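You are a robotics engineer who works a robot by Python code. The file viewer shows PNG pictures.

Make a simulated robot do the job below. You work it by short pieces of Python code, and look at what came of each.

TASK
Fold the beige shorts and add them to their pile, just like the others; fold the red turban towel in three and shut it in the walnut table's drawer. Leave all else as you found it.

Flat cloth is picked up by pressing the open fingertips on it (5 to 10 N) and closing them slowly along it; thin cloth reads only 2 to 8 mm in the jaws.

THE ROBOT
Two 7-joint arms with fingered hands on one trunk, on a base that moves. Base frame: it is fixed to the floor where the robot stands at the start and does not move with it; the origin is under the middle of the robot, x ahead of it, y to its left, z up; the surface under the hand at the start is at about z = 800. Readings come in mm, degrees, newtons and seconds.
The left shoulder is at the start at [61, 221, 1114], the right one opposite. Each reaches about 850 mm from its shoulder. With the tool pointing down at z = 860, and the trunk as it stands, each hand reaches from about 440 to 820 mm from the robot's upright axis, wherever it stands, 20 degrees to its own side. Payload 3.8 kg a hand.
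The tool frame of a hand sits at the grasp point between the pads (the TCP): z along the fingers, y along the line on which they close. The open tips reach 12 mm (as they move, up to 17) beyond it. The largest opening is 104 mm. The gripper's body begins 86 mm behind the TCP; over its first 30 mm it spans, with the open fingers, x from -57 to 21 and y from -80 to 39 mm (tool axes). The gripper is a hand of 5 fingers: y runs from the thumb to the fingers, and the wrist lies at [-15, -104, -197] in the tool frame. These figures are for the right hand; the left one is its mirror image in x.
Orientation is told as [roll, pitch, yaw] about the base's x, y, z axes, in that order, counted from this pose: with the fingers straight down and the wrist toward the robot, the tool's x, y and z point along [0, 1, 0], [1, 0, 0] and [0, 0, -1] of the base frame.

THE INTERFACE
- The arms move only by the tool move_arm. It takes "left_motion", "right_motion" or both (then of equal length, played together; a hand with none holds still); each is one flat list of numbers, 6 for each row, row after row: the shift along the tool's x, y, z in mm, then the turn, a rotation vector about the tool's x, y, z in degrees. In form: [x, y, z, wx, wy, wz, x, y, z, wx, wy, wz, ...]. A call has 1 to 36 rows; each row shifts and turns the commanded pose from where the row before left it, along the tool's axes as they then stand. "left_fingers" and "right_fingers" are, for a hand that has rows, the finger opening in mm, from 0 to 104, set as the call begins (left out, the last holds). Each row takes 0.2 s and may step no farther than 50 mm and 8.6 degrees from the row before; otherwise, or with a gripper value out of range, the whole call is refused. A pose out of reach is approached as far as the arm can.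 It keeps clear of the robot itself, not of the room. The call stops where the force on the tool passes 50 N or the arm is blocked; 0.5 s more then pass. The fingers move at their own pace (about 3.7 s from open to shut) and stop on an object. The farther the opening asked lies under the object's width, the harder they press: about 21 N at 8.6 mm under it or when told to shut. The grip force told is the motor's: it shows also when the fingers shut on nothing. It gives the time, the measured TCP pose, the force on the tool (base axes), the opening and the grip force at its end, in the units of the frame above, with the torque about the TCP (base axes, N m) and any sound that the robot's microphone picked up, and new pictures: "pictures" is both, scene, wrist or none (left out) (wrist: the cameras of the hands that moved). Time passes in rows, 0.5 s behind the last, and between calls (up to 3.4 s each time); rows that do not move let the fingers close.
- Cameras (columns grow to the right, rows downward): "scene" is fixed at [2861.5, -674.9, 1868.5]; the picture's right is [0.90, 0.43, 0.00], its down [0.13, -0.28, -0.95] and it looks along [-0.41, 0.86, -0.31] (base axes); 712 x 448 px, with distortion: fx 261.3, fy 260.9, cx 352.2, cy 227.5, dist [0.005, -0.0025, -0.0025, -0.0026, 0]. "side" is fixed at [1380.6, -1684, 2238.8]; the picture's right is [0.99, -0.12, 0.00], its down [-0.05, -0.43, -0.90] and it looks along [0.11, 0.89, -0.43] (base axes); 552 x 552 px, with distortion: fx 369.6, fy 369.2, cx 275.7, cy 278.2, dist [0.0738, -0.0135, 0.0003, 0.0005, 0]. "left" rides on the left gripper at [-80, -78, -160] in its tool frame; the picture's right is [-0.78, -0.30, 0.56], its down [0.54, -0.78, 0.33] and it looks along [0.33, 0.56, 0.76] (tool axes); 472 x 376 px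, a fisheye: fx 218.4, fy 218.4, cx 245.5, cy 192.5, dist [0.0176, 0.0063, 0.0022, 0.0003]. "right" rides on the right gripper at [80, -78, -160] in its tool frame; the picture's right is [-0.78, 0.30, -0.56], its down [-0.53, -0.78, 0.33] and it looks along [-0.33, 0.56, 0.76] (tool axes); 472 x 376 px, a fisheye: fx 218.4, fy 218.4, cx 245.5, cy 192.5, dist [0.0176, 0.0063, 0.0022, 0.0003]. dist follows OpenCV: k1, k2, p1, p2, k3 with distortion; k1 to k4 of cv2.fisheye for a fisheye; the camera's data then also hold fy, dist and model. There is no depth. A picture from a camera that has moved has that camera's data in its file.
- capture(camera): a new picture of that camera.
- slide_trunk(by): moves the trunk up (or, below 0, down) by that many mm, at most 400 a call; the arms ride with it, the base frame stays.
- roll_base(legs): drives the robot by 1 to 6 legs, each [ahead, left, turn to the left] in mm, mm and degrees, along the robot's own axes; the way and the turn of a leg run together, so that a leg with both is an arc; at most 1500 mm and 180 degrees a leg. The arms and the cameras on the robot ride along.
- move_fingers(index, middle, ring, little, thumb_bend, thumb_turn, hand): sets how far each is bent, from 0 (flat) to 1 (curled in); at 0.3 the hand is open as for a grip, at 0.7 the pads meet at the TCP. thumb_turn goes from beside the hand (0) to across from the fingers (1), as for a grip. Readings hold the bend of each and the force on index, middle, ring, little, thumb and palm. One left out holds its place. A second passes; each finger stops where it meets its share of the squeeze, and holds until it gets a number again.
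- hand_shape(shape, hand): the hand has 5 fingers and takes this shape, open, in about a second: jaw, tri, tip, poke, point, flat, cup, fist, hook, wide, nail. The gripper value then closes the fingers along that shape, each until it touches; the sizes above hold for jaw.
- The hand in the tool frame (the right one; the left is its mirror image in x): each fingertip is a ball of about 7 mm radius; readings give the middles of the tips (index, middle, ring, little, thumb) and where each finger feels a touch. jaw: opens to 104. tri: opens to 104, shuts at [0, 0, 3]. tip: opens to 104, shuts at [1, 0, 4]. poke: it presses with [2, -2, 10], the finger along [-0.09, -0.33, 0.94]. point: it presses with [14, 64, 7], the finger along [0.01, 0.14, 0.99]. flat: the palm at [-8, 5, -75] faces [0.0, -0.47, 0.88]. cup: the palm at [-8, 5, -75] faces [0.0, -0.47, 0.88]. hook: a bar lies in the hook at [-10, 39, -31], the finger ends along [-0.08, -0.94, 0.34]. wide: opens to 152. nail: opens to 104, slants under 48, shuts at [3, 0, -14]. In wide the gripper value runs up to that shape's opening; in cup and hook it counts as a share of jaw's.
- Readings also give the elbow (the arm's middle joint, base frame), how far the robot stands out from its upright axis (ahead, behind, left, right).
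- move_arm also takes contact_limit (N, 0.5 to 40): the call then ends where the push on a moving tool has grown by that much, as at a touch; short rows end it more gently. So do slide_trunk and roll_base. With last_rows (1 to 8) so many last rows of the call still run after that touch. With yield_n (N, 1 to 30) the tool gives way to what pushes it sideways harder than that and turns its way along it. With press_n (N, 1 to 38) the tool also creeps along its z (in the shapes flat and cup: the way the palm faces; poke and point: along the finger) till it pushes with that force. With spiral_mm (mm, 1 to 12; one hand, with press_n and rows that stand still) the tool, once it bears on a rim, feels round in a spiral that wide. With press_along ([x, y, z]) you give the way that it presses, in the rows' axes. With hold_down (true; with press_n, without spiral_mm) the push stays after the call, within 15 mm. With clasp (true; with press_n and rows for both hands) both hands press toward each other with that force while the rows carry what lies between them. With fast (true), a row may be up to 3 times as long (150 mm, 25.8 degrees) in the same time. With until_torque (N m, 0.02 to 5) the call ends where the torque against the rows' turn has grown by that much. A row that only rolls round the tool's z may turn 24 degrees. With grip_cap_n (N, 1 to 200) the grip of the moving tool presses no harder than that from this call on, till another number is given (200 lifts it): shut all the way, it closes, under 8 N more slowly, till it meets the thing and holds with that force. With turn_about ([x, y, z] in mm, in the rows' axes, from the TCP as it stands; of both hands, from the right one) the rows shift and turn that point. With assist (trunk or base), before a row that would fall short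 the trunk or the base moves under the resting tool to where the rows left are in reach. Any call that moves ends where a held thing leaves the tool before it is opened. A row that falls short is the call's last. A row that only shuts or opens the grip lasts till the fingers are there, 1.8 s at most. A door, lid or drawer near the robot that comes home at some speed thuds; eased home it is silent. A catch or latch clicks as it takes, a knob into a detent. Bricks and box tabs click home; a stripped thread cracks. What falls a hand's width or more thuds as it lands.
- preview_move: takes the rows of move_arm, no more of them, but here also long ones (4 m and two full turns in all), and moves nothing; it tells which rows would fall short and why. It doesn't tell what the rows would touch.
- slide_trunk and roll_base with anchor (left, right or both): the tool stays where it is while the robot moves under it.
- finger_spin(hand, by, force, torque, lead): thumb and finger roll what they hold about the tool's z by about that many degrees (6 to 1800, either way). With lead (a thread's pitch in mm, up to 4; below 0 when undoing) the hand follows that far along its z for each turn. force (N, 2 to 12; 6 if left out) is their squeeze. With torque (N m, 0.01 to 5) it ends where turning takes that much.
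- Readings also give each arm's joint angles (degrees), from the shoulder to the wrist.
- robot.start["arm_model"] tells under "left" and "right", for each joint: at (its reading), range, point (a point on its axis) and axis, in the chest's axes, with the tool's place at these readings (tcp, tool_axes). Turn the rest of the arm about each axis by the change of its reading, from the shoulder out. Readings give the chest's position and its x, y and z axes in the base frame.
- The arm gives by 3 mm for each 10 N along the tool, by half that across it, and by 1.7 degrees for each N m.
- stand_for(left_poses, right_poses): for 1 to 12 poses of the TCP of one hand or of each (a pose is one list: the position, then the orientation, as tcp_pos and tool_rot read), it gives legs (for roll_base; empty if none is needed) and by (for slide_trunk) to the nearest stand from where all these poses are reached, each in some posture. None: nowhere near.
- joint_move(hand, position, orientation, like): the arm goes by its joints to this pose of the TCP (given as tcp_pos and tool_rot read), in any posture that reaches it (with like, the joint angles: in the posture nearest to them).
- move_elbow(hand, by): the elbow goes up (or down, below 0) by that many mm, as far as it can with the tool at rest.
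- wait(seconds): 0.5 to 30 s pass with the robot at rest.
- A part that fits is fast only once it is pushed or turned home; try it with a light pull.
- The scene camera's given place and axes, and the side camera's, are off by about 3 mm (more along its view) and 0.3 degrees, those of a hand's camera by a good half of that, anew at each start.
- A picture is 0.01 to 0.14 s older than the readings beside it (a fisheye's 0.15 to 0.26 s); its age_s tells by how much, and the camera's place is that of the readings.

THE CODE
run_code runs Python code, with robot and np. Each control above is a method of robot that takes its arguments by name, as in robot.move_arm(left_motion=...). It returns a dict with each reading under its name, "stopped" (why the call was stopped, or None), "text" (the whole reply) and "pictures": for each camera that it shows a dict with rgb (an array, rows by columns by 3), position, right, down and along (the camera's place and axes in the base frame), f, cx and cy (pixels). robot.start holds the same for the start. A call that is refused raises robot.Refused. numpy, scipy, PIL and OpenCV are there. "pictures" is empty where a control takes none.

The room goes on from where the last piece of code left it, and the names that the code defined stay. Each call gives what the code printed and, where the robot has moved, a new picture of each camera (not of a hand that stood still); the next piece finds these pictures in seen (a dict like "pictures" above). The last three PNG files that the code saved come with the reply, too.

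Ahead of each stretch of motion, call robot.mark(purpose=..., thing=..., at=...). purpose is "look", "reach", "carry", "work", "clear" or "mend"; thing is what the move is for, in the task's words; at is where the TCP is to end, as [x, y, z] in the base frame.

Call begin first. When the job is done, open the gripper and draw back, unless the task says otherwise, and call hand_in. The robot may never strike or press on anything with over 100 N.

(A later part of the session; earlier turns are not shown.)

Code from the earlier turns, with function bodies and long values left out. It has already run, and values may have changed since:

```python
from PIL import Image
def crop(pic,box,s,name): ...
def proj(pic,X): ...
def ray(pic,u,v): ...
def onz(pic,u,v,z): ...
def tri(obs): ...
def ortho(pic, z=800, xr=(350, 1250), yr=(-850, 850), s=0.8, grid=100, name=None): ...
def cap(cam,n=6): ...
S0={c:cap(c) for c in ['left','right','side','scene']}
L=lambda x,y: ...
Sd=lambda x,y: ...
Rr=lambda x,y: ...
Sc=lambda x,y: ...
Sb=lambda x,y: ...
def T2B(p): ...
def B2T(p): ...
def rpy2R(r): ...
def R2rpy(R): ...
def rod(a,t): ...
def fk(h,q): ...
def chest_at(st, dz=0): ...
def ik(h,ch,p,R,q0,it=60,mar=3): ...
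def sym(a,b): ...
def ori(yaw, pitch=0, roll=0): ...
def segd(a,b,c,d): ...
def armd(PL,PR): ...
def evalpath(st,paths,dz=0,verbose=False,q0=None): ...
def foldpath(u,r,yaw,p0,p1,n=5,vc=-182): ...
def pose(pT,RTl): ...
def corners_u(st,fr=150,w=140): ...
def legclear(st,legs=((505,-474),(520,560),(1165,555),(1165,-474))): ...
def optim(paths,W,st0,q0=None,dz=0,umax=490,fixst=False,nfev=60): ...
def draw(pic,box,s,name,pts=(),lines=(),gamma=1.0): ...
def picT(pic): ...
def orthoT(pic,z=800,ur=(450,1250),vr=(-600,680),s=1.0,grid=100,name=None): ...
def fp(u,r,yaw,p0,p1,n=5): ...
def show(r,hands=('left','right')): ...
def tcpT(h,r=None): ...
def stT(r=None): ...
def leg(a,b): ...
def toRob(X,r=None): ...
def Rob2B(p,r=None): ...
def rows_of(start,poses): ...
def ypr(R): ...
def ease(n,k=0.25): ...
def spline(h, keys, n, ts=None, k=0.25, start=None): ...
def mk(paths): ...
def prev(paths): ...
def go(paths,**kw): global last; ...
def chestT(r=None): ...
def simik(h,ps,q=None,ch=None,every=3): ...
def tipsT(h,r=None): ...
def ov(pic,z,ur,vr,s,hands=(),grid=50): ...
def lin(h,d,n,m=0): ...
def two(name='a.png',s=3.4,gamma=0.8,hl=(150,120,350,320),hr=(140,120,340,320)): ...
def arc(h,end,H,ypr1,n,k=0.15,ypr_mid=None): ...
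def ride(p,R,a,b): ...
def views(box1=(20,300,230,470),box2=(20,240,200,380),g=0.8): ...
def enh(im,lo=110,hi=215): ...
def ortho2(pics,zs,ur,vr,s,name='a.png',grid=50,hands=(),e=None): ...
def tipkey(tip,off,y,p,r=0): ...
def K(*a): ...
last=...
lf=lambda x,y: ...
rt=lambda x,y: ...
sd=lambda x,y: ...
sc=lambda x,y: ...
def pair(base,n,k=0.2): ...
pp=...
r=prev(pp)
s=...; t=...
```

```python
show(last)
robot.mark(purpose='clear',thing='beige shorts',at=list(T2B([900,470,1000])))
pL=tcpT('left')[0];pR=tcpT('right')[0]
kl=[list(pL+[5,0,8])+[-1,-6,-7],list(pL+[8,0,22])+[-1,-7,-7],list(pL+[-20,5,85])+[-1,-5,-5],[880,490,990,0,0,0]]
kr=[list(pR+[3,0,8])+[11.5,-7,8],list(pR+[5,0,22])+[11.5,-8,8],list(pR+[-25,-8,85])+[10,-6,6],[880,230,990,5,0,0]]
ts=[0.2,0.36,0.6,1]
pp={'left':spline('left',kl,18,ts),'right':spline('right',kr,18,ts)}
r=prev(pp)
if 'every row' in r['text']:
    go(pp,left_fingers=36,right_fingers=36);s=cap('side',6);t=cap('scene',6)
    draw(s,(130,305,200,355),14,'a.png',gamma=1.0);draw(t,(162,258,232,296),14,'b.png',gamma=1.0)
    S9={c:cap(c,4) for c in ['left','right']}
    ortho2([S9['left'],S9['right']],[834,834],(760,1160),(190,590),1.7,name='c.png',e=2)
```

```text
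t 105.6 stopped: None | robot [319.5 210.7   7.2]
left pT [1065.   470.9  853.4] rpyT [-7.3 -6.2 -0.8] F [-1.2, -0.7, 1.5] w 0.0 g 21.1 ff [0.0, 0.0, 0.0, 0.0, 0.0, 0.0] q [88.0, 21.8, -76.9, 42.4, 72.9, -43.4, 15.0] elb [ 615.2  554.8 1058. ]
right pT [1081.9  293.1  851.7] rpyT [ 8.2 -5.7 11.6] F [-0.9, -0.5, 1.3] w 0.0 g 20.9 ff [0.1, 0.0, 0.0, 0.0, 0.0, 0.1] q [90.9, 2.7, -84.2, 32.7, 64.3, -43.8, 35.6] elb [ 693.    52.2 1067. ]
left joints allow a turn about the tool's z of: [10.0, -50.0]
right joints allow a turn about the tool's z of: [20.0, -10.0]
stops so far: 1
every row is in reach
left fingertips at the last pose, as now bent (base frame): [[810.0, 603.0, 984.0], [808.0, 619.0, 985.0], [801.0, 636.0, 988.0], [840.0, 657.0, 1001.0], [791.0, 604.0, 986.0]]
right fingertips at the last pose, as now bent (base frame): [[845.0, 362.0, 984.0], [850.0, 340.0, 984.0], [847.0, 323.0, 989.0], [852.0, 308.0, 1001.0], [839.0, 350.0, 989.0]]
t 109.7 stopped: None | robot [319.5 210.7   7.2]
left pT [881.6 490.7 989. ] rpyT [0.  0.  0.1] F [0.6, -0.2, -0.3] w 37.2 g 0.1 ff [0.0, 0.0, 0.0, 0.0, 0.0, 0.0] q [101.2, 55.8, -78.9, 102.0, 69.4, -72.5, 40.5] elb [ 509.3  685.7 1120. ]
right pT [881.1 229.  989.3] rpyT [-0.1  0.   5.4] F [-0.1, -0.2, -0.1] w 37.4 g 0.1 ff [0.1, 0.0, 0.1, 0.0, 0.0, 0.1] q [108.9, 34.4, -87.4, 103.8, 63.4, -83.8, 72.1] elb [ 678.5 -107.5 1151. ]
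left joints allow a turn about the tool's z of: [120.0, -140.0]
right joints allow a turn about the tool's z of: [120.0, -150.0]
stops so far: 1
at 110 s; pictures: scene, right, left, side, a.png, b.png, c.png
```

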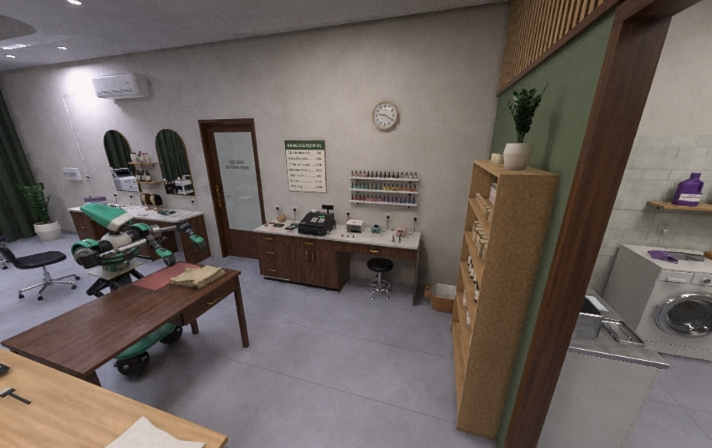

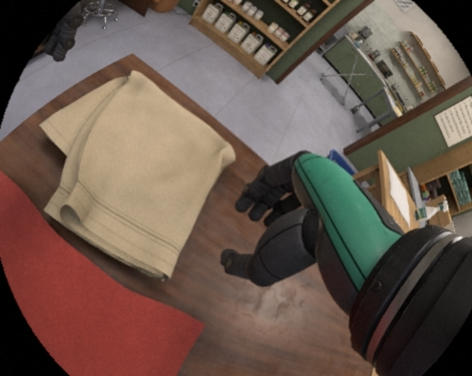

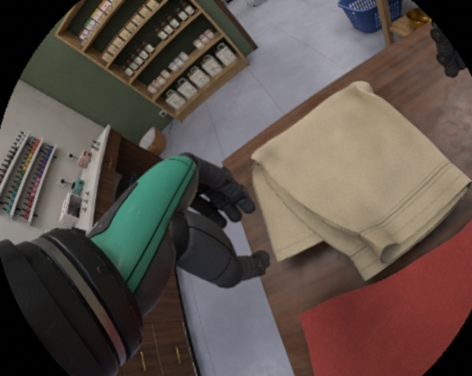

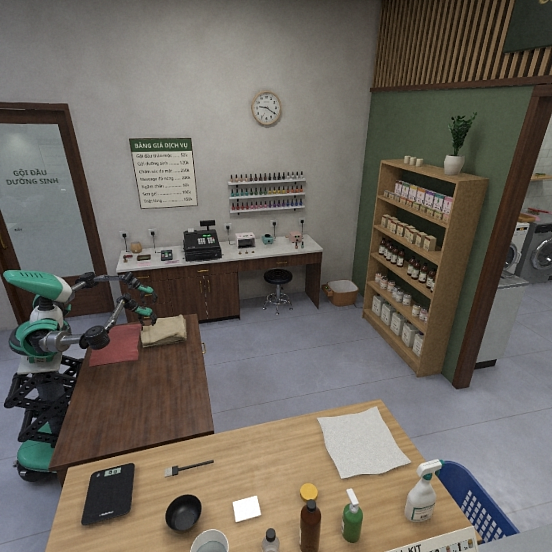

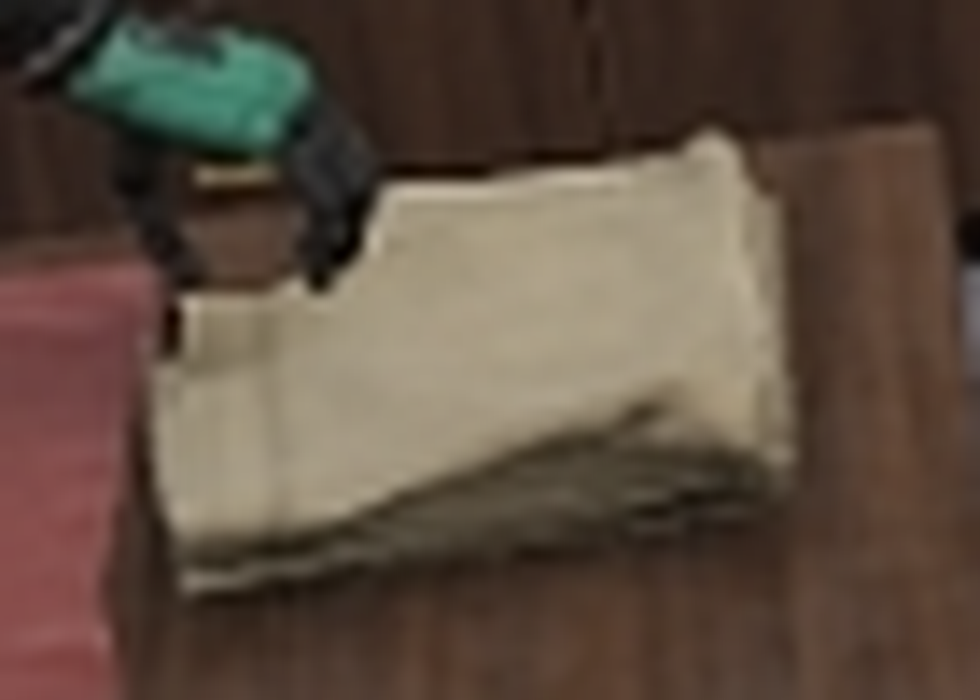

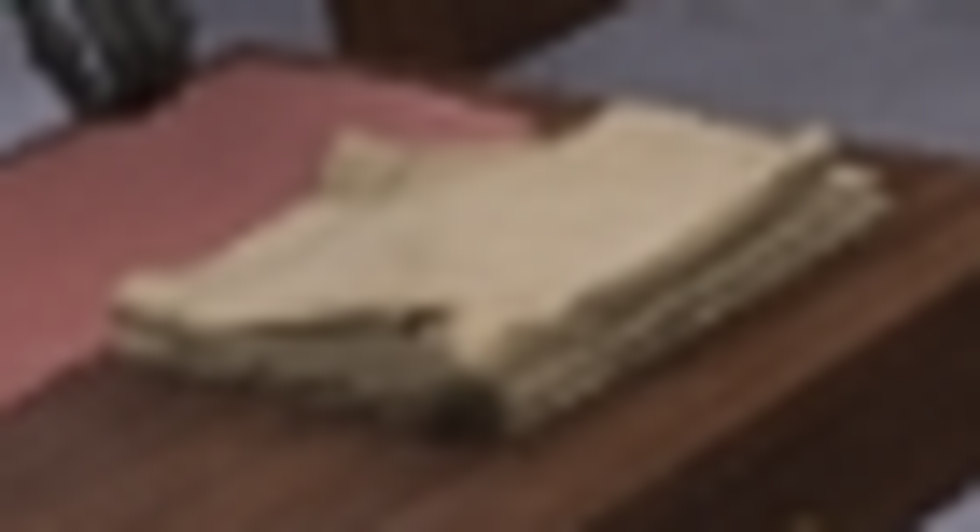

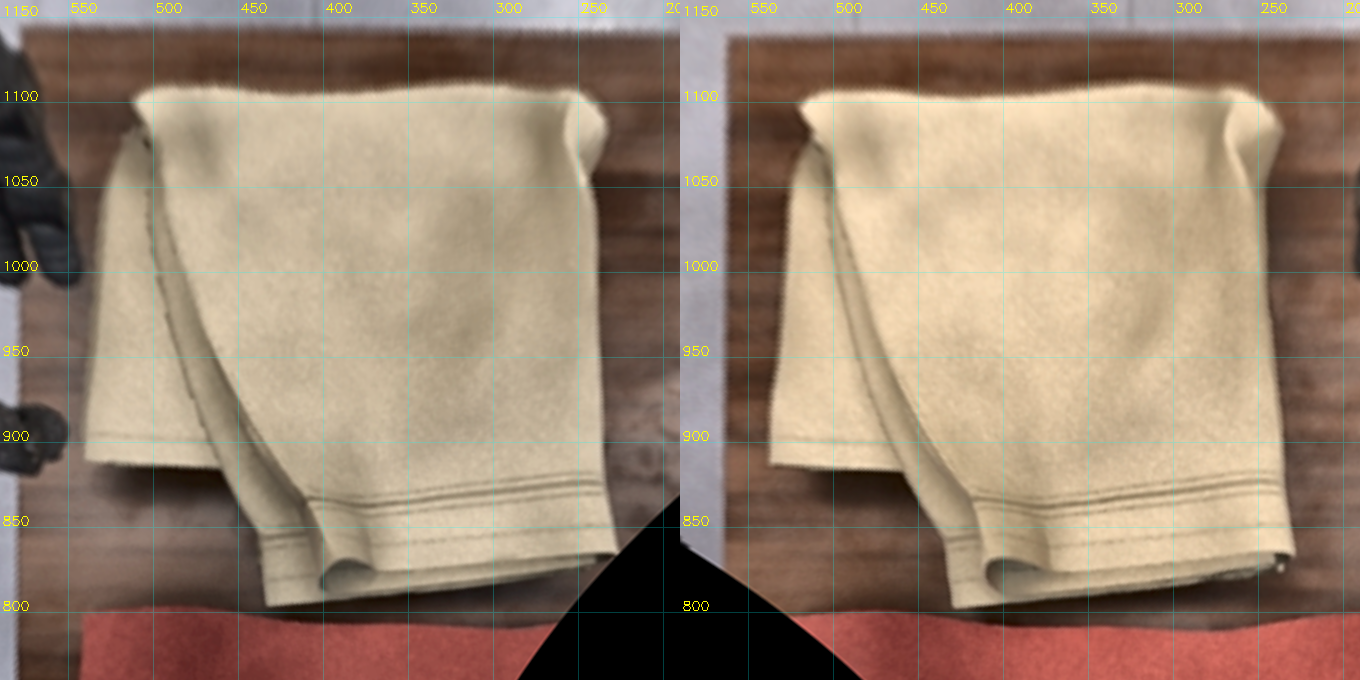

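```python
draw(S9['left'],(240,70,472,290),4.2,'a.png',gamma=1.0);draw(S9['right'],(30,60,250,290),4.2,'b.png',gamma=1.0)
a=orthoT(t,0,(-700,2900),(-900,2700),0.2,500);b=orthoT(s,0,(-700,2900),(-900,2700),0.2,500)
Image.fromarray(np.hstack([a,b])).save('c.png')
sd=lambda x,y:(s,130+x/14-.5,305+y/14-.5);sc=lambda x,y:(t,162+x/14-.5,258+y/14-.5)
for nm,o in [('loop top',[sd(185,300),sc(345,133)]),('far L',[sd(712,132),sc(825,128)]),('waist R',[sd(175,530),sc(118,288)]),('puff',[sd(680,385),sc(450,305)])]:
    X,e=tri(o);print(nm,B2T(X),e)
```

```text
loop top [824.7 401.9 873.8] [array([0.1, 0.4]), array([ 0. , -0.4])]
far L [1069.   513.3  861.7] [array([0.1, 0.5]), array([ 0.1, -0.4])]
waist R [824.2 251.4 847.3] [array([0.1, 0.2]), array([ 0. , -0.2])]
puff [1047.5  269.3  869. ] [array([0.2, 0.7]), array([ 0.1, -0.6])]
at 110 s; pictures: a.png, b.png, c.png
```

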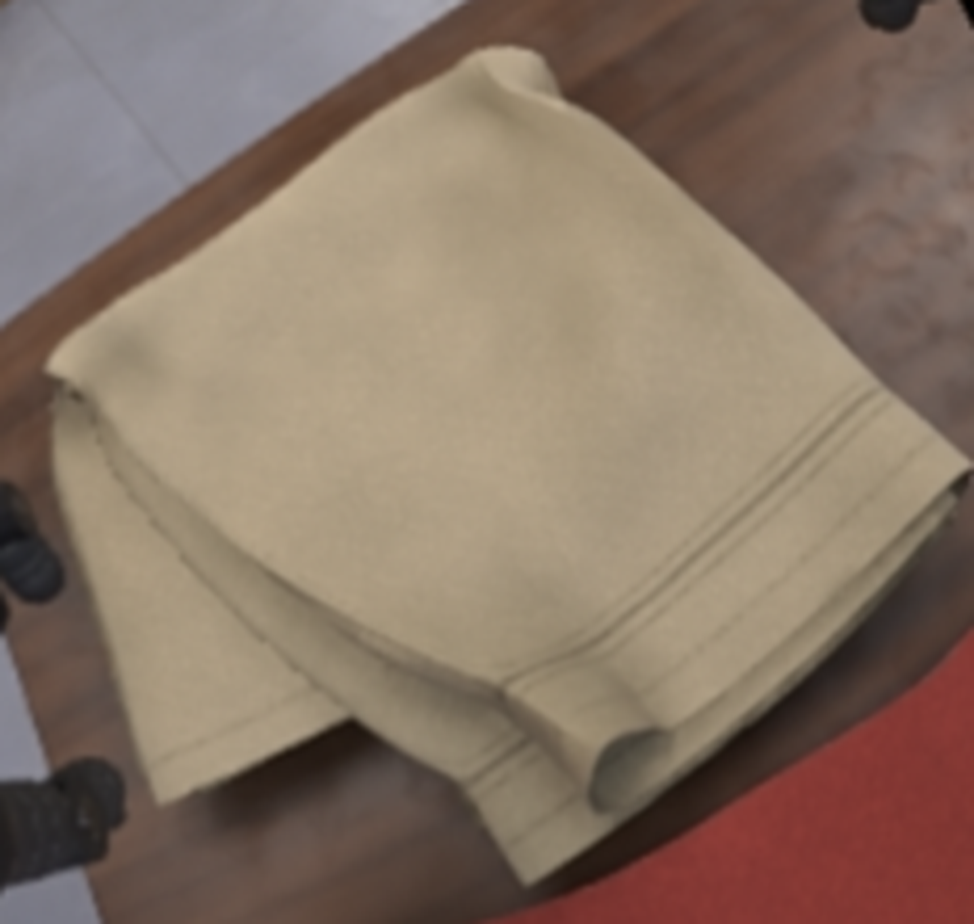

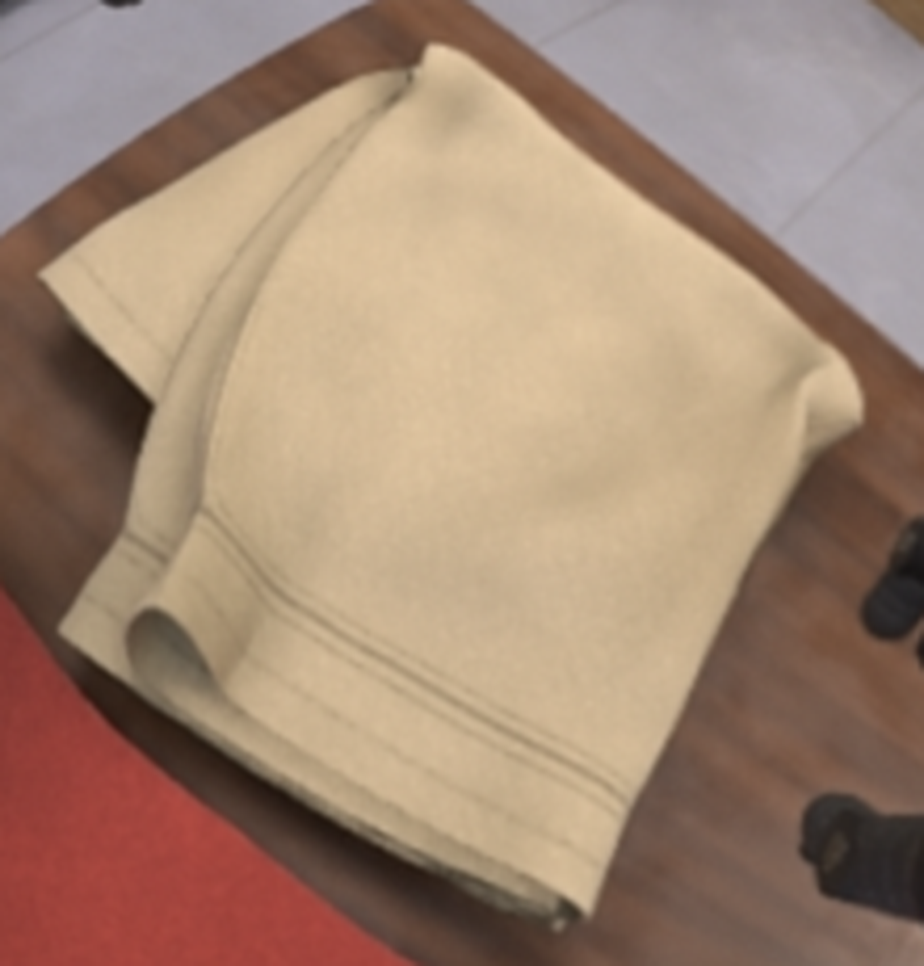

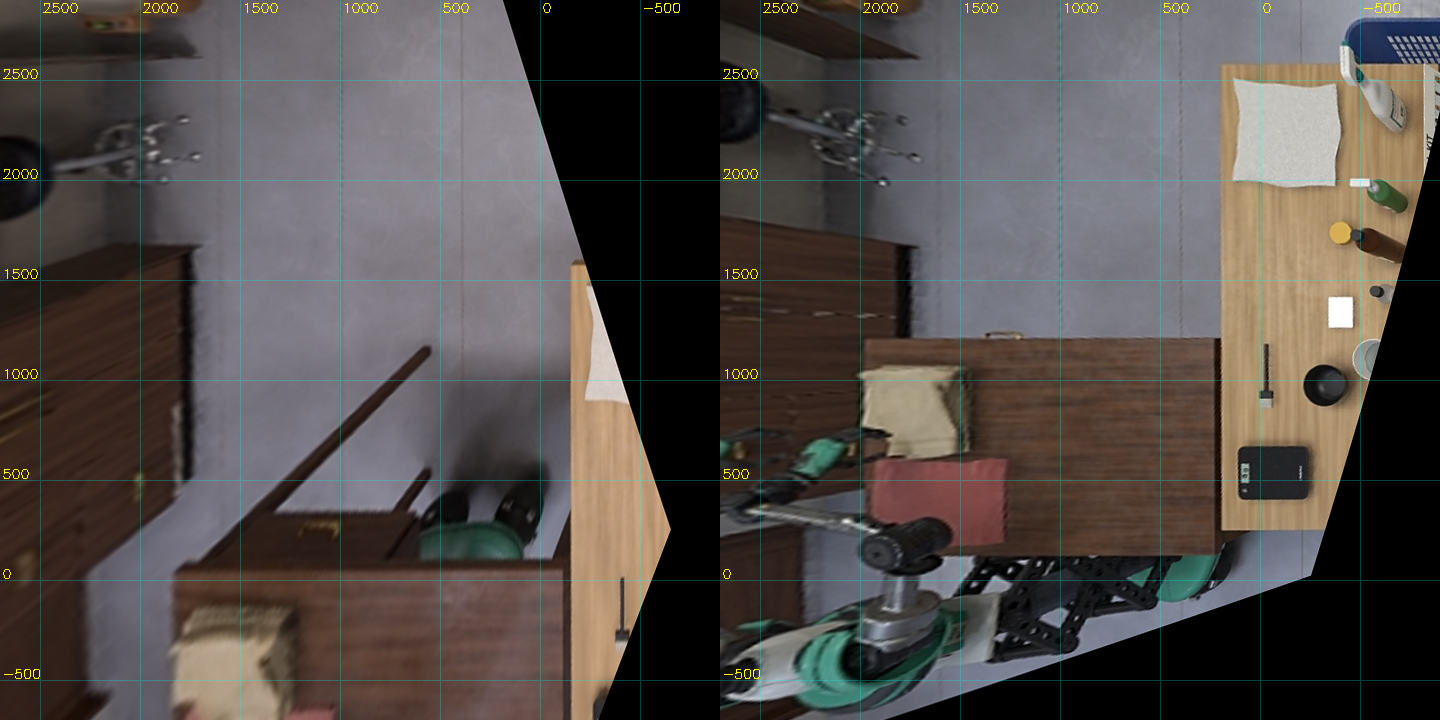

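```python
oL=(3,31,4.3)
kl=[tipkey([856,372,915],oL,-65,10),tipkey([846,350,875],oL,-90,18),tipkey([845,350,849],oL,-90,18)]
kr=[[1010,262,935,4,-2,3],[1047,278,890,3,0,3],[1049,279,858,3,0,3]]
ts=[0.6,0.85,1]
pp={'left':spline('left',kl,16,ts),'right':spline('right',kr,16,ts)}
r=prev(pp)
if 'every row' in r['text']:
    robot.mark(purpose='work',thing='beige shorts',at=list(T2B(kl[-1][:3])))
    go(pp,left_fingers=48,right_fingers=37)
    go({'left':lin('left',[0,1,-3],2,6),'right':lin('right',[0,0,-6],2,6)},press_n=3)
    for h in ('left','right'):print(tipsT(h))
    two('c.png',hl=(150,100,426,376),hr=(100,100,376,376),s=2.4,gamma=1)
```

```text
STEP left (np.float64(16.53154981137507), np.float64(10.543225726382376))
every row is in reach
left fingertips at the last pose, as now bent (base frame): [[778.0, 469.0, 851.0], [795.0, 471.0, 851.0], [811.0, 472.0, 855.0], [827.0, 468.0, 865.0], [777.0, 517.0, 868.0]]
right fingertips at the last pose, as now bent (base frame): [[1024.0, 433.0, 855.0], [1027.0, 416.0, 854.0], [1030.0, 400.0, 857.0], [1036.0, 384.0, 868.0], [975.0, 417.0, 855.0]]
STEP left (np.float64(16.53154981137507), np.float64(10.543225726382376))
Traceback (most recent call last):
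  File "code48", line 10, in <module>
    go(pp,left_fingers=48,right_fingers=37)
    ~~^^^^^^^^^^^^^^^^^^^^^^^^^^^^^^^^^^^^^
  File "code14", line 31, in go
    last=robot.move_arm(**mk(paths),**kw);show(last,tuple(paths));return last
Refused: row 10 steps farther than a row can; nothing moved
at 110 s; pictures: scene, side
```

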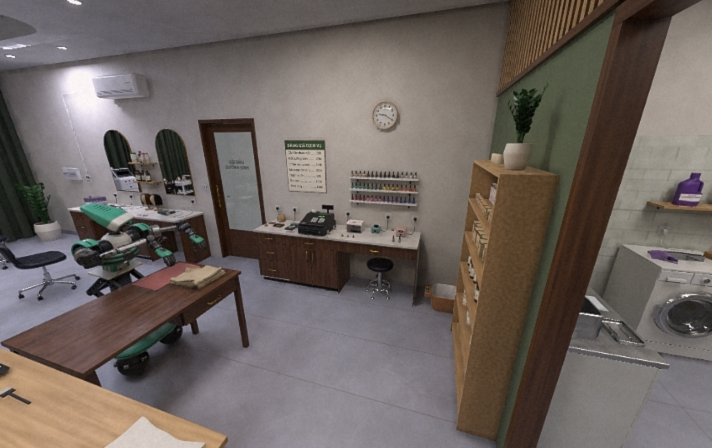

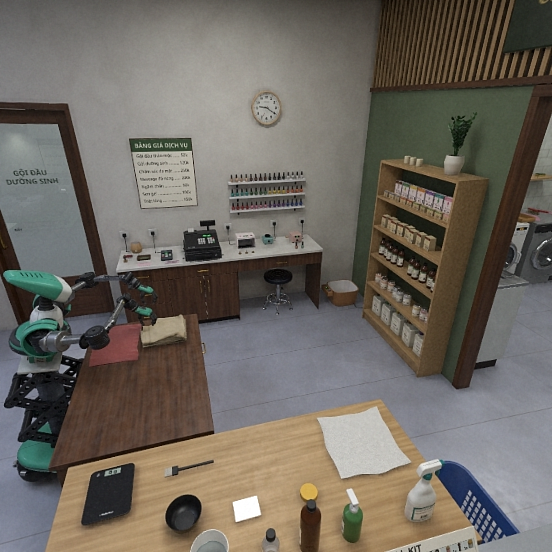

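```python
oL=(3,47,4.0)
kl=[tipkey([858,375,918],oL,-62,10),tipkey([846,350,878],oL,-88,17),tipkey([845,349,849],oL,-90,18)]
ts=[0.58,0.86,1]
pp={'left':spline('left',kl,19,ts),'right':spline('right',kr,19,ts)}
r=prev(pp)
if 'every row' in r['text']:
    robot.mark(purpose='work',thing='beige shorts',at=list(T2B(kl[-1][:3])))
    go(pp,left_fingers=80,right_fingers=37)
    go({'left':lin('left',[0,1,-3],2,6),'right':lin('right',[0,0,-6],2,6)},press_n=3)
    for h in ('left','right'):print(tipsT(h))
    two('c.png',hl=(150,100,426,376),hr=(100,100,376,376),s=2.4,gamma=1)
```

```text
every row is in reach
left fingertips at the last pose, as now bent (base frame): [[776.0, 483.0, 856.0], [793.0, 485.0, 856.0], [809.0, 486.0, 859.0], [825.0, 483.0, 870.0], [775.0, 531.0, 873.0]]
right fingertips at the last pose, as now bent (base frame): [[1024.0, 433.0, 854.0], [1027.0, 416.0, 854.0], [1030.0, 400.0, 857.0], [1036.0, 384.0, 868.0], [975.0, 417.0, 855.0]]
t 113.9 stopped: None | robot [319.5 210.7   7.2]
left pT [841.1 392.  867.3] rpyT [ -0.3  17.8 -90. ] F [0.7, -0.2, -0.1] w 79.2 g 0.1 ff [0.0, 0.0, 0.0, 0.0, 0.0, 0.0] q [92.1, 35.4, -82.3, 82.3, 98.1, -80.1, -52.0] elb [ 583.3  614.8 1080. ]
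right pT [1049.4  278.6  858.6] rpyT [ 2.9 -0.3  2.9] F [0.1, -0.6, -0.1] w 38.1 g 0.1 ff [0.0, 0.0, 0.0, 0.1, 0.0, 0.1] q [94.2, 6.6, -89.2, 45.3, 58.6, -58.2, 52.9] elb [ 697.2   33.3 1081.1]
left joints allow a turn about the tool's z of: [80.0, -190.0]
right joints allow a turn about the tool's z of: [20.0, -50.0]
stops so far: 1
t 116.1 stopped: None | robot [319.5 210.7   7.2]
left pT [840.3 395.6 858.6] rpyT [ -0.3  17.9 -90. ] F [1.4, -1.1, 1.9] w 77.7 g 0.0 ff [0.0, 0.0, 0.1, 0.1, 0.1, 0.0] q [91.2, 35.7, -82.5, 82.2, 97.6, -79.5, -52.6] elb [ 581.5  616.3 1076.1]
right pT [1049.4  279.3  851.2] rpyT [ 2.9 -0.3  2.9] F [-0.6, -0.5, 2.9] w 35.9 g 0.0 ff [0.1, 0.1, 0.1, 0.1, 0.0, 0.0] q [93.4, 6.2, -89.3, 44.5, 58.1, -57.4, 53.0] elb [ 696.7   35.6 1078. ]
left joints allow a turn about the tool's z of: [80.0, -200.0]
right joints allow a turn about the tool's z of: [20.0, -50.0]
stops so far: 1
[[834.4 352.3 840.6]
 [851.3 352.1 840.8]
 [866.7 351.3 844.9]
 [883.2 345.4 856.1]
 [839.9 441.8 870.3]]
[[1074.2  286.9  847.8]
 [1076.6  269.2  847. ]
 [1076.9  253.4  850.4]
 [1079.6  237.5  860.3]
 [1022.8  278.   847.8]]
at 116 s; pictures: scene, right, left, side, c.png
```

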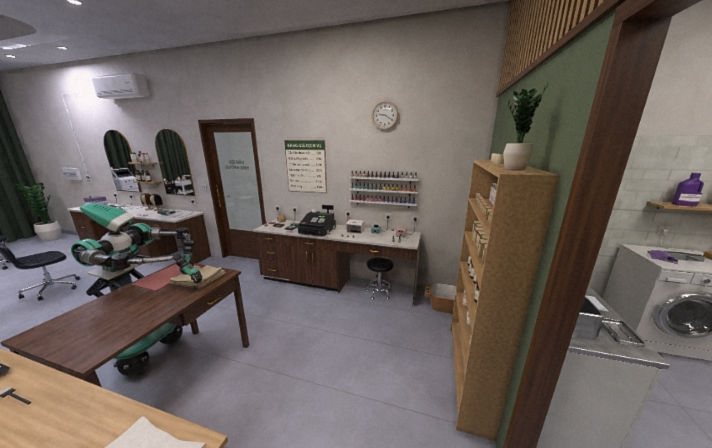

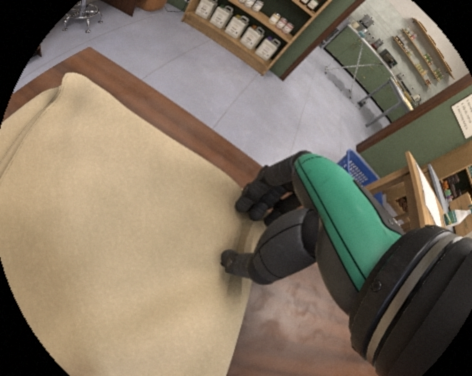

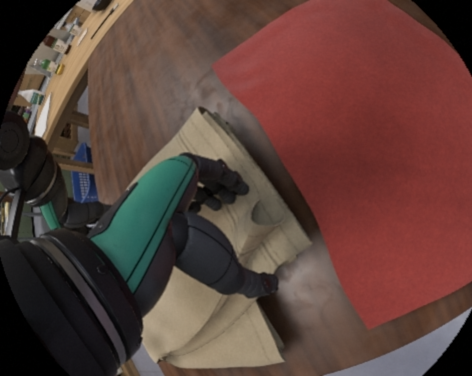

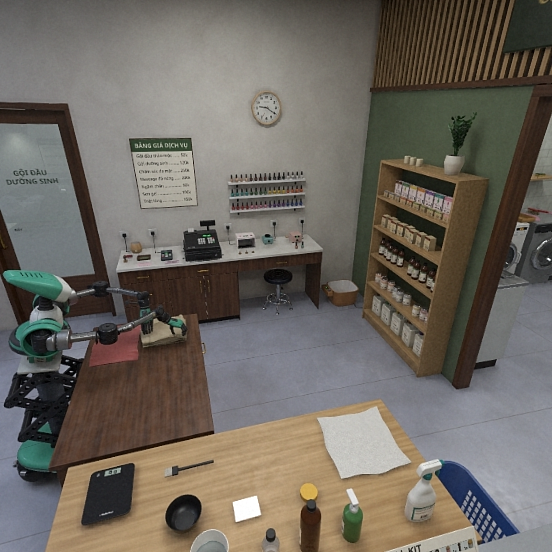

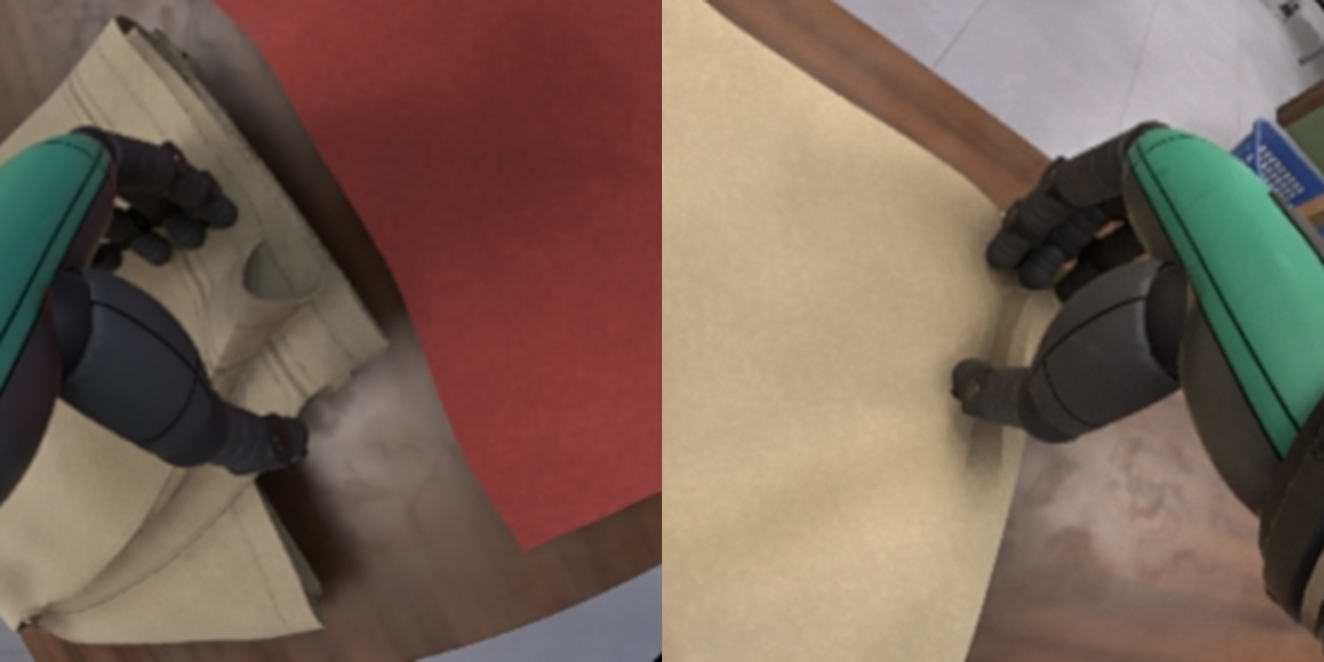

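```python
robot.mark(purpose='work',thing='beige shorts',at=list(T2B([836,485,900])))
pL=tcpT('left')[0];pR=tcpT('right')[0]
kl=[list(pL+[0,5,2.5])+[-90,18,0],list(pL+[-3,45,3])+[-90,18,0],list(pL+[-5,72,4.5])+[-90,18,0],list(pL+[-5,86,42])+[-88,16,0]]
kr=[list(pR)+[3,0,3],list(pR+[0,0,0.01])+[3,0,3],list(pR+[0,0,1])+[3,0,3],list(pR+[-4,-3,48])+[3,0,3]]
ts=[0.08,0.45,0.72,1]
go({'left':spline('left',kl,14,ts),'right':spline('right',kr,14,ts)})
s=cap('side',6);t=cap('scene',6)
draw(s,(130,305,200,355),14,'a.png',gamma=1.0);draw(t,(162,258,232,296),14,'b.png',gamma=1.0)
two('c.png',hl=(130,60,446,376),hr=(0,60,316,376),s=2.1,gamma=1)
```

```text
t 119.6 stopped: None | robot [319.5 210.7   7.2]
left pT [836.6 481.9 899.9] rpyT [  0.2  16.1 -88.2] F [0.7, -0.3, -0.3] w 79.6 g 0.0 ff [0.0, 0.0, 0.0, 0.1, 0.0, 0.0] q [93.6, 46.2, -79.0, 82.5, 102.5, -84.8, -60.1] elb [ 547.9  656.2 1091.2]
right pT [1045.5  275.5  898.3] rpyT [3.3 0.3 2.9] F [0.0, -0.1, -0.1] w 35.4 g 0.0 ff [0.0, 0.1, 0.0, 0.1, 0.0, 0.1] q [97.1, 8.8, -86.5, 49.1, 59.7, -62.9, 52.0] elb [ 699.8   21.8 1097. ]
left joints allow a turn about the tool's z of: [110.0, -230.0]
right joints allow a turn about the tool's z of: [30.0, -50.0]
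stops so far: 1
at 120 s; pictures: scene, right, left, side, a.png, b.png, c.png
```

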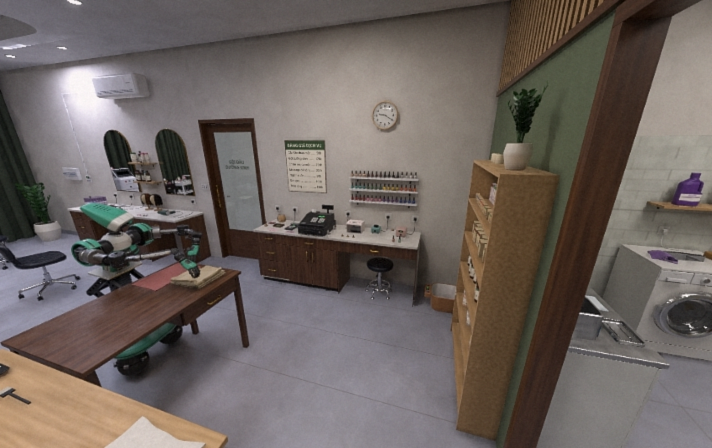

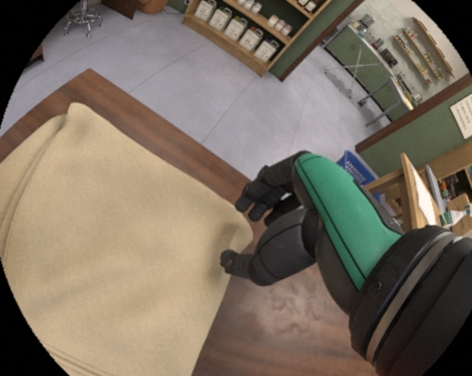

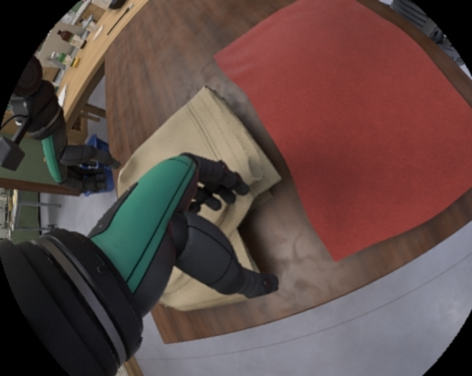

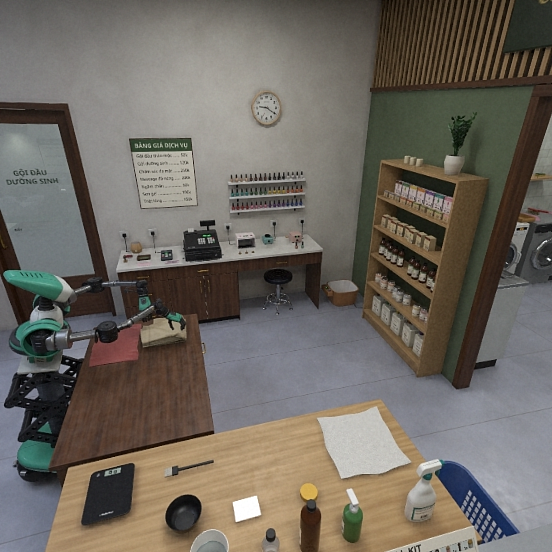

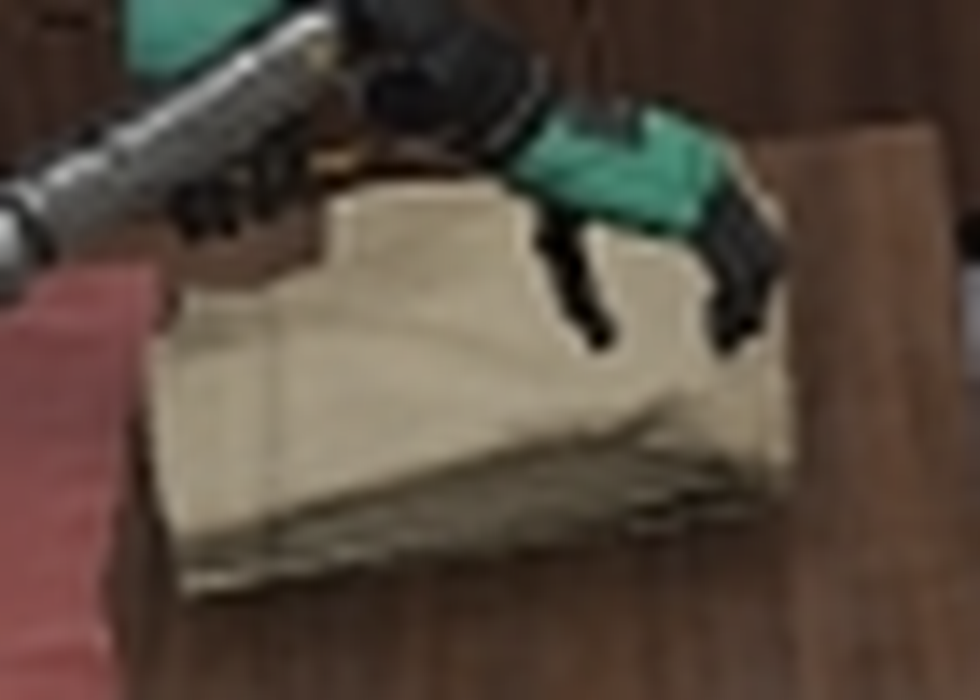

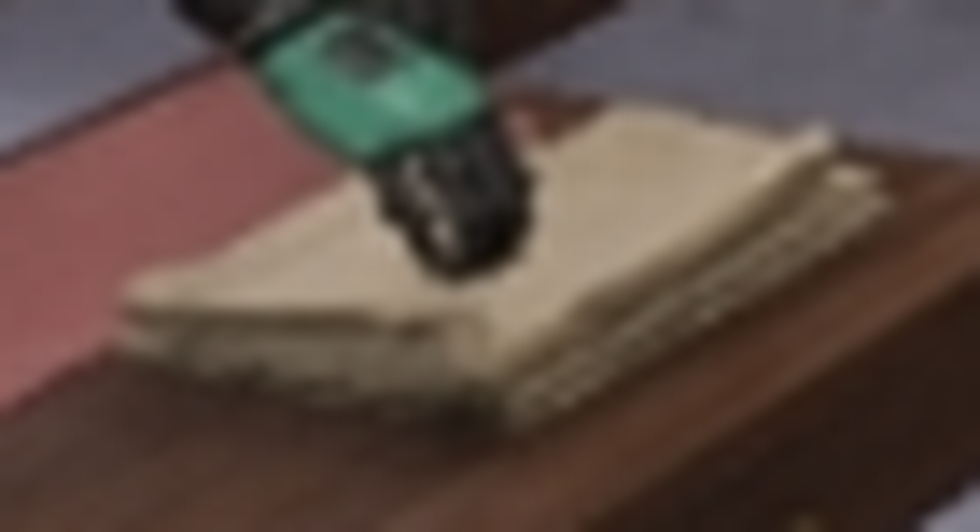

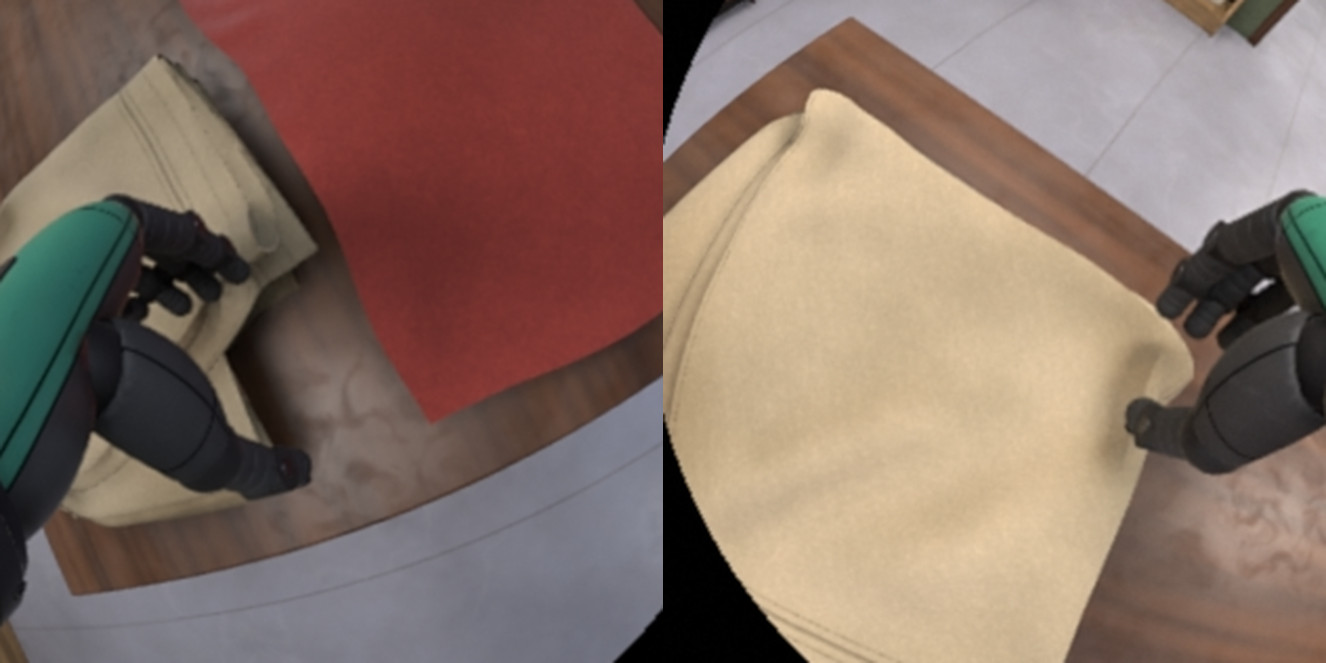

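```python
S10=cap('left',4)
ortho2([S10,S9['left']],[798,798],(470,870),(100,630),1.35,name='a.png')
def basepath(a,lg,n=20):
    o=[];x=np.array(a,float)
    for i in range(n):
        th=np.radians(x[2]+lg[2]/n/2);x=x+[(np.cos(th)*lg[0]-np.sin(th)*lg[1])/n,(np.sin(th)*lg[0]+np.cos(th)*lg[1])/n,lg[2]/n];o.append(x.copy())
    return o
def rectd(p,r): return np.hypot(max(r[0]-p[0],p[0]-r[1],0),max(r[2]-p[1],p[1]-r[3],0))
def trunkclear(st,rects=((486,1183,-515,605),)):
    Rz=rod([0,0,1],np.radians(st[2]))[:2,:2]
    pts=[(140,y) for y in np.linspace(-140,140,8)]+[(x,s_*170) for x in np.linspace(-330,60,8) for s_ in (-1,1)]+[(-330,0)]
    return min(rectd(st[:2]+Rz@np.array(q),r) for q in pts for r in rects)
def checkroute(ws,rects=((486,1183,-515,605),)):
    lgs=[]
    for a,b in zip(ws[:-1],ws[1:]):
        lg=leg(np.array(a,float),np.array(b,float));lgs.append(lg);ps=basepath(a,lg)
        print(np.round(lg),'leg clear',[round(legclear(x)) for x in ps[1::3]],'trunk',[round(trunkclear(x,rects)) for x in ps[1::3]],'max v',round(max(x[1] for x in ps)))
    return lgs
T1=np.array([655,925,-90.])
route=[stT(),(170,250,0),(200,780,-45),T1];lgs=checkroute(route)
print('chair',B2T(onz(t,45,293,0)))
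ch=chest_at(T1)
for h,u,sg in (('left',768,-1),('right',558,1)):
    y=-90+sg*4;ro=sg*5
    simik(h,[K(u,185,900,y,0,ro),K(u,162,808,y,0,ro),K(u,290,925,y,-10,ro),K(u,410,820,y,-15,ro),K(u,460,822,y,12,ro),K(u,545,860,y,0,ro),K(u,555,808,y,0,ro),K(u,430,925,y,0,ro),K(u,310,820,y,10,ro),K(u,265,825,y,-15,ro)],[80,20,-70,60,55,-60,40],ch,1)
```

```text
[-147.   49.   -7.] leg clear [50, 60, 72, 83, 96, 109, 123] trunk [27, 52, 77, 102, 126, 151, 176] max v 250
[-180.  514.  -45.] leg clear [108, 92, 86, 89, 97, 110, 127] trunk [181, 183, 178, 166, 161, 172, 187] max v 780
[ 41. 488. -45.] leg clear [118, 107, 101, 97, 98, 102, 110] trunk [177, 166, 160, 158, 161, 169, 180] max v 927
chair [-1909.2   558.      0. ]
left 0 [768. 185. 900.] q [ 89.  19. -68.  51.  57. -62.  29.] e 0.1 elb [ 943.  586. 1066.]
left 1 [768. 162. 808.] q [ 85.   7. -68.  27.  59. -48.  18.] e 0.3 elb [ 883.  582. 1045.]
left 2 [768. 290. 925.] q [ 82.  42. -69.  99.  44. -66.  55.] e 0.0 elb [1051.  642. 1048.]
left 3 [768. 410. 820.] q [ 64.  56. -76. 125.  16. -63.  77.] e 0.0 elb [1101.  712. 1008.]
left 4 [768. 460. 822.] q [ 72.  52. -73. 120.  52. -77.  64.] e 0.0 elb [1088.  686. 1026.]
left 5 [768. 545. 860.] q [ 70.  61. -73. 142.  42. -82.  77.] e 16.9 elb [1116.  718. 1037.]
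left 6 [768. 555. 808.] q [ 62.  62. -78. 142.  28. -77.  80.] e 10.8 elb [1119.  735. 1018.]
left 7 [768. 430. 925.] q [ 79.  54. -66. 125.  52. -81.  64.] e 0.2 elb [1094.  681. 1054.]
left 8 [768. 310. 820.] q [ 78.  35. -72.  83.  56. -70.  46.] e 0.1 elb [1019.  627. 1025.]
left 9 [768. 265. 825.] q [ 72.  40. -73.  92.  28. -52.  61.] e 0.1 elb [1040.  649. 1006.]
right 0 [558. 185. 900.] q [ 89.  16. -68.  50.  56. -62.  31.] e 0.1 elb [ 377.  583. 1067.]
right 1 [558. 162. 808.] q [ 85.   4. -68.  24.  59. -47.  19.] e 0.3 elb [ 441.  581. 1048.]
right 2 [558. 290. 925.] q [ 82.  40. -70.  98.  43. -67.  56.] e 0.0 elb [ 268.  634. 1048.]
right 3 [558. 410. 820.] q [ 65.  53. -77. 124.  15. -66.  78.] e 0.0 elb [ 219.  700. 1003.]
right 4 [558. 460. 822.] q [ 73.  49. -74. 119.  51. -79.  66.] e 0.0 elb [ 231.  674. 1022.]
right 5 [558. 545. 860.] q [ 71.  57. -75. 142.  40. -85.  79.] e 12.7 elb [ 205.  702. 1031.]
right 6 [558. 555. 808.] q [ 64.  58. -81. 142.  26. -80.  82.] e 6.3 elb [ 200.  721. 1011.]
right 7 [558. 430. 925.] q [ 81.  50. -68. 124.  51. -83.  67.] e 0.3 elb [ 226.  668. 1054.]
right 8 [558. 310. 820.] q [ 79.  32. -73.  83.  56. -70.  48.] e 0.1 elb [ 300.  621. 1026.]
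right 9 [558. 265. 825.] q [ 73.  37. -75.  91.  27. -53.  63.] e 0.1 elb [ 278.  642. 1007.]
at 120 s; pictures: a.png
```

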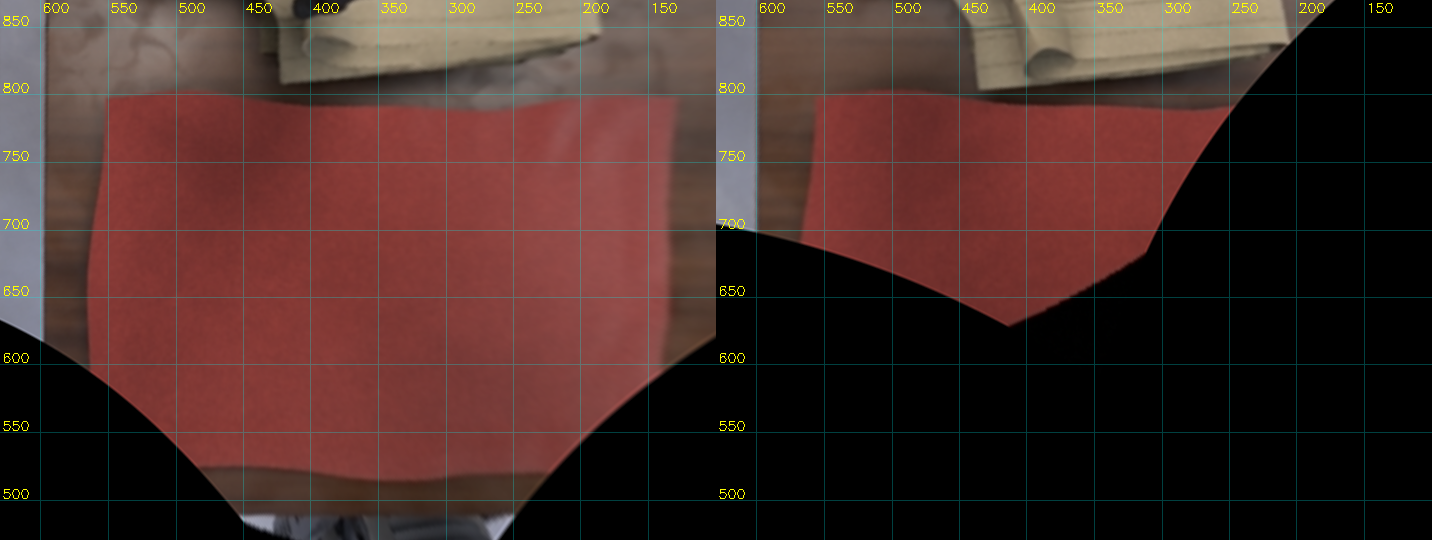

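```python
T1=np.array([660,915,-90.]);A=stT()
robot.mark(purpose='reach',thing='red turban towel',at=list(T2B([768,190,915])))
last=robot.hand_shape(shape='tri',hand='left');print(last['left_fingertips'],last['left_grip_width'])
def relkey(k,B,A):
    p,R=ride(*K(*k),B,A);return list(p)+list(ypr(R))
pp={'left':spline('left',[relkey([768,195,920,-94,0,-5],T1,A)],15),'right':spline('right',[relkey([553,195,920,-86,0,5],T1,A)],15)}
r=prev(pp)
if 'every row' in r['text']:
    go(pp,left_fingers=38,right_fingers=38);print(last['left_fingertips'],last['right_fingertips'])
    lgs=checkroute([stT(),(175,255,0),(205,775,-45),T1])
    last=robot.roll_base(legs=lgs);show(last)
    S11={c:cap(c,3) for c in ['left','right']}
    ortho2([S11['left'],S11['right']],[798,798],(470,870),(60,460),1.7,name='a.png',hands=['left','right'])
```

```text
[[-8.7, 58.7, 4.1], [9.1, 58.5, 4.6], [24.8, -6.9, -50.7], [36.4, -8.5, -58.3], [0.3, -58.7, 2.4]] 101.8
every row is in reach
left fingertips at the last pose, as now bent (base frame): [[1012.0, 549.0, 917.0], [1009.0, 567.0, 915.0], [941.0, 574.0, 968.0], [937.0, 586.0, 974.0], [896.0, 535.0, 918.0]]
right fingertips at the last pose, as now bent (base frame): [[1033.0, 353.0, 916.0], [1037.0, 336.0, 915.0], [1044.0, 320.0, 918.0], [1051.0, 306.0, 928.0], [985.0, 330.0, 917.0]]
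t 123.9 stopped: None | robot [319.5 210.7   7.2]
left pT [1020.9  408.7  920.1] rpyT [-4.8  0.   3.3] F [0.3, -0.1, -0.4] w 38.4 g 0.1 ff [0.0, 0.1, 0.0, 0.1, 0.1, 0.0] q [99.3, 24.8, -87.4, 61.5, 69.8, -58.5, 39.1] elb [ 614.2  569.1 1109. ]
right pT [1047.6  194.7  920. ] rpyT [ 4.9  0.  11. ] F [-0.1, 0.1, -0.1] w 36.7 g 0.0 ff [0.1, 0.1, 0.0, 0.1, 0.1, 0.0] q [97.0, 25.2, -83.3, 62.2, 66.6, -60.2, 39.0] elb [ 694.1  -62.2 1100. ]
left joints allow a turn about the tool's z of: [50.0, -60.0]
right joints allow a turn about the tool's z of: [60.0, -50.0]
stops so far: 1
[[-9.4, 26.4, 3.9], [9.3, 26.7, 3.6], [25.1, -7.2, -54.3], [36.8, -8.1, -61.9], [0.3, -27.6, 3.6]] [[6.3, 26.4, 3.6], [-10.4, 25.4, 4.5], [-27.2, 26.2, -0.4], [-42.7, 28.1, -11.1], [0.0, -27.6, 2.6]]
[-142.   53.   -7.] leg clear [50, 59, 69, 80, 91, 104, 117] trunk [26, 51, 75, 99, 123, 147, 171] max v 255
[-176.  505.  -45.] leg clear [102, 86, 80, 83, 91, 104, 120] trunk [176, 178, 172, 160, 155, 165, 180] max v 775
[ 46. 486. -45.] leg clear [110, 99, 92, 88, 88, 92, 100] trunk [169, 158, 151, 149, 152, 159, 170] max v 918
t 131.0 stopped: None | robot [648.  912.9 -89.8]
left pT [757.2 194.4 920. ] rpyT [ -4.7   0.  -93.8] F [-0.2, -0.4, -0.3] w 38.4 g 0.1 ff [0.1, 0.0, 0.0, 0.1, 0.1, 0.0] q [99.3, 25.1, -87.4, 61.9, 69.7, -58.4, 39.2] elb [ 966.8  578.1 1109.1]
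right pT [540.9 193.1 919.9] rpyT [  4.9   0.  -86. ] F [-0.3, -0.2, -0.2] w 36.7 g 0.0 ff [0.0, 0.1, 0.0, 0.1, 0.0, 0.0] q [97.0, 25.3, -83.3, 62.2, 66.6, -60.2, 39.0] elb [ 329.3  574.9 1099.9]
stops so far: 1
at 131 s; pictures: scene, right, left, side, a.png
```

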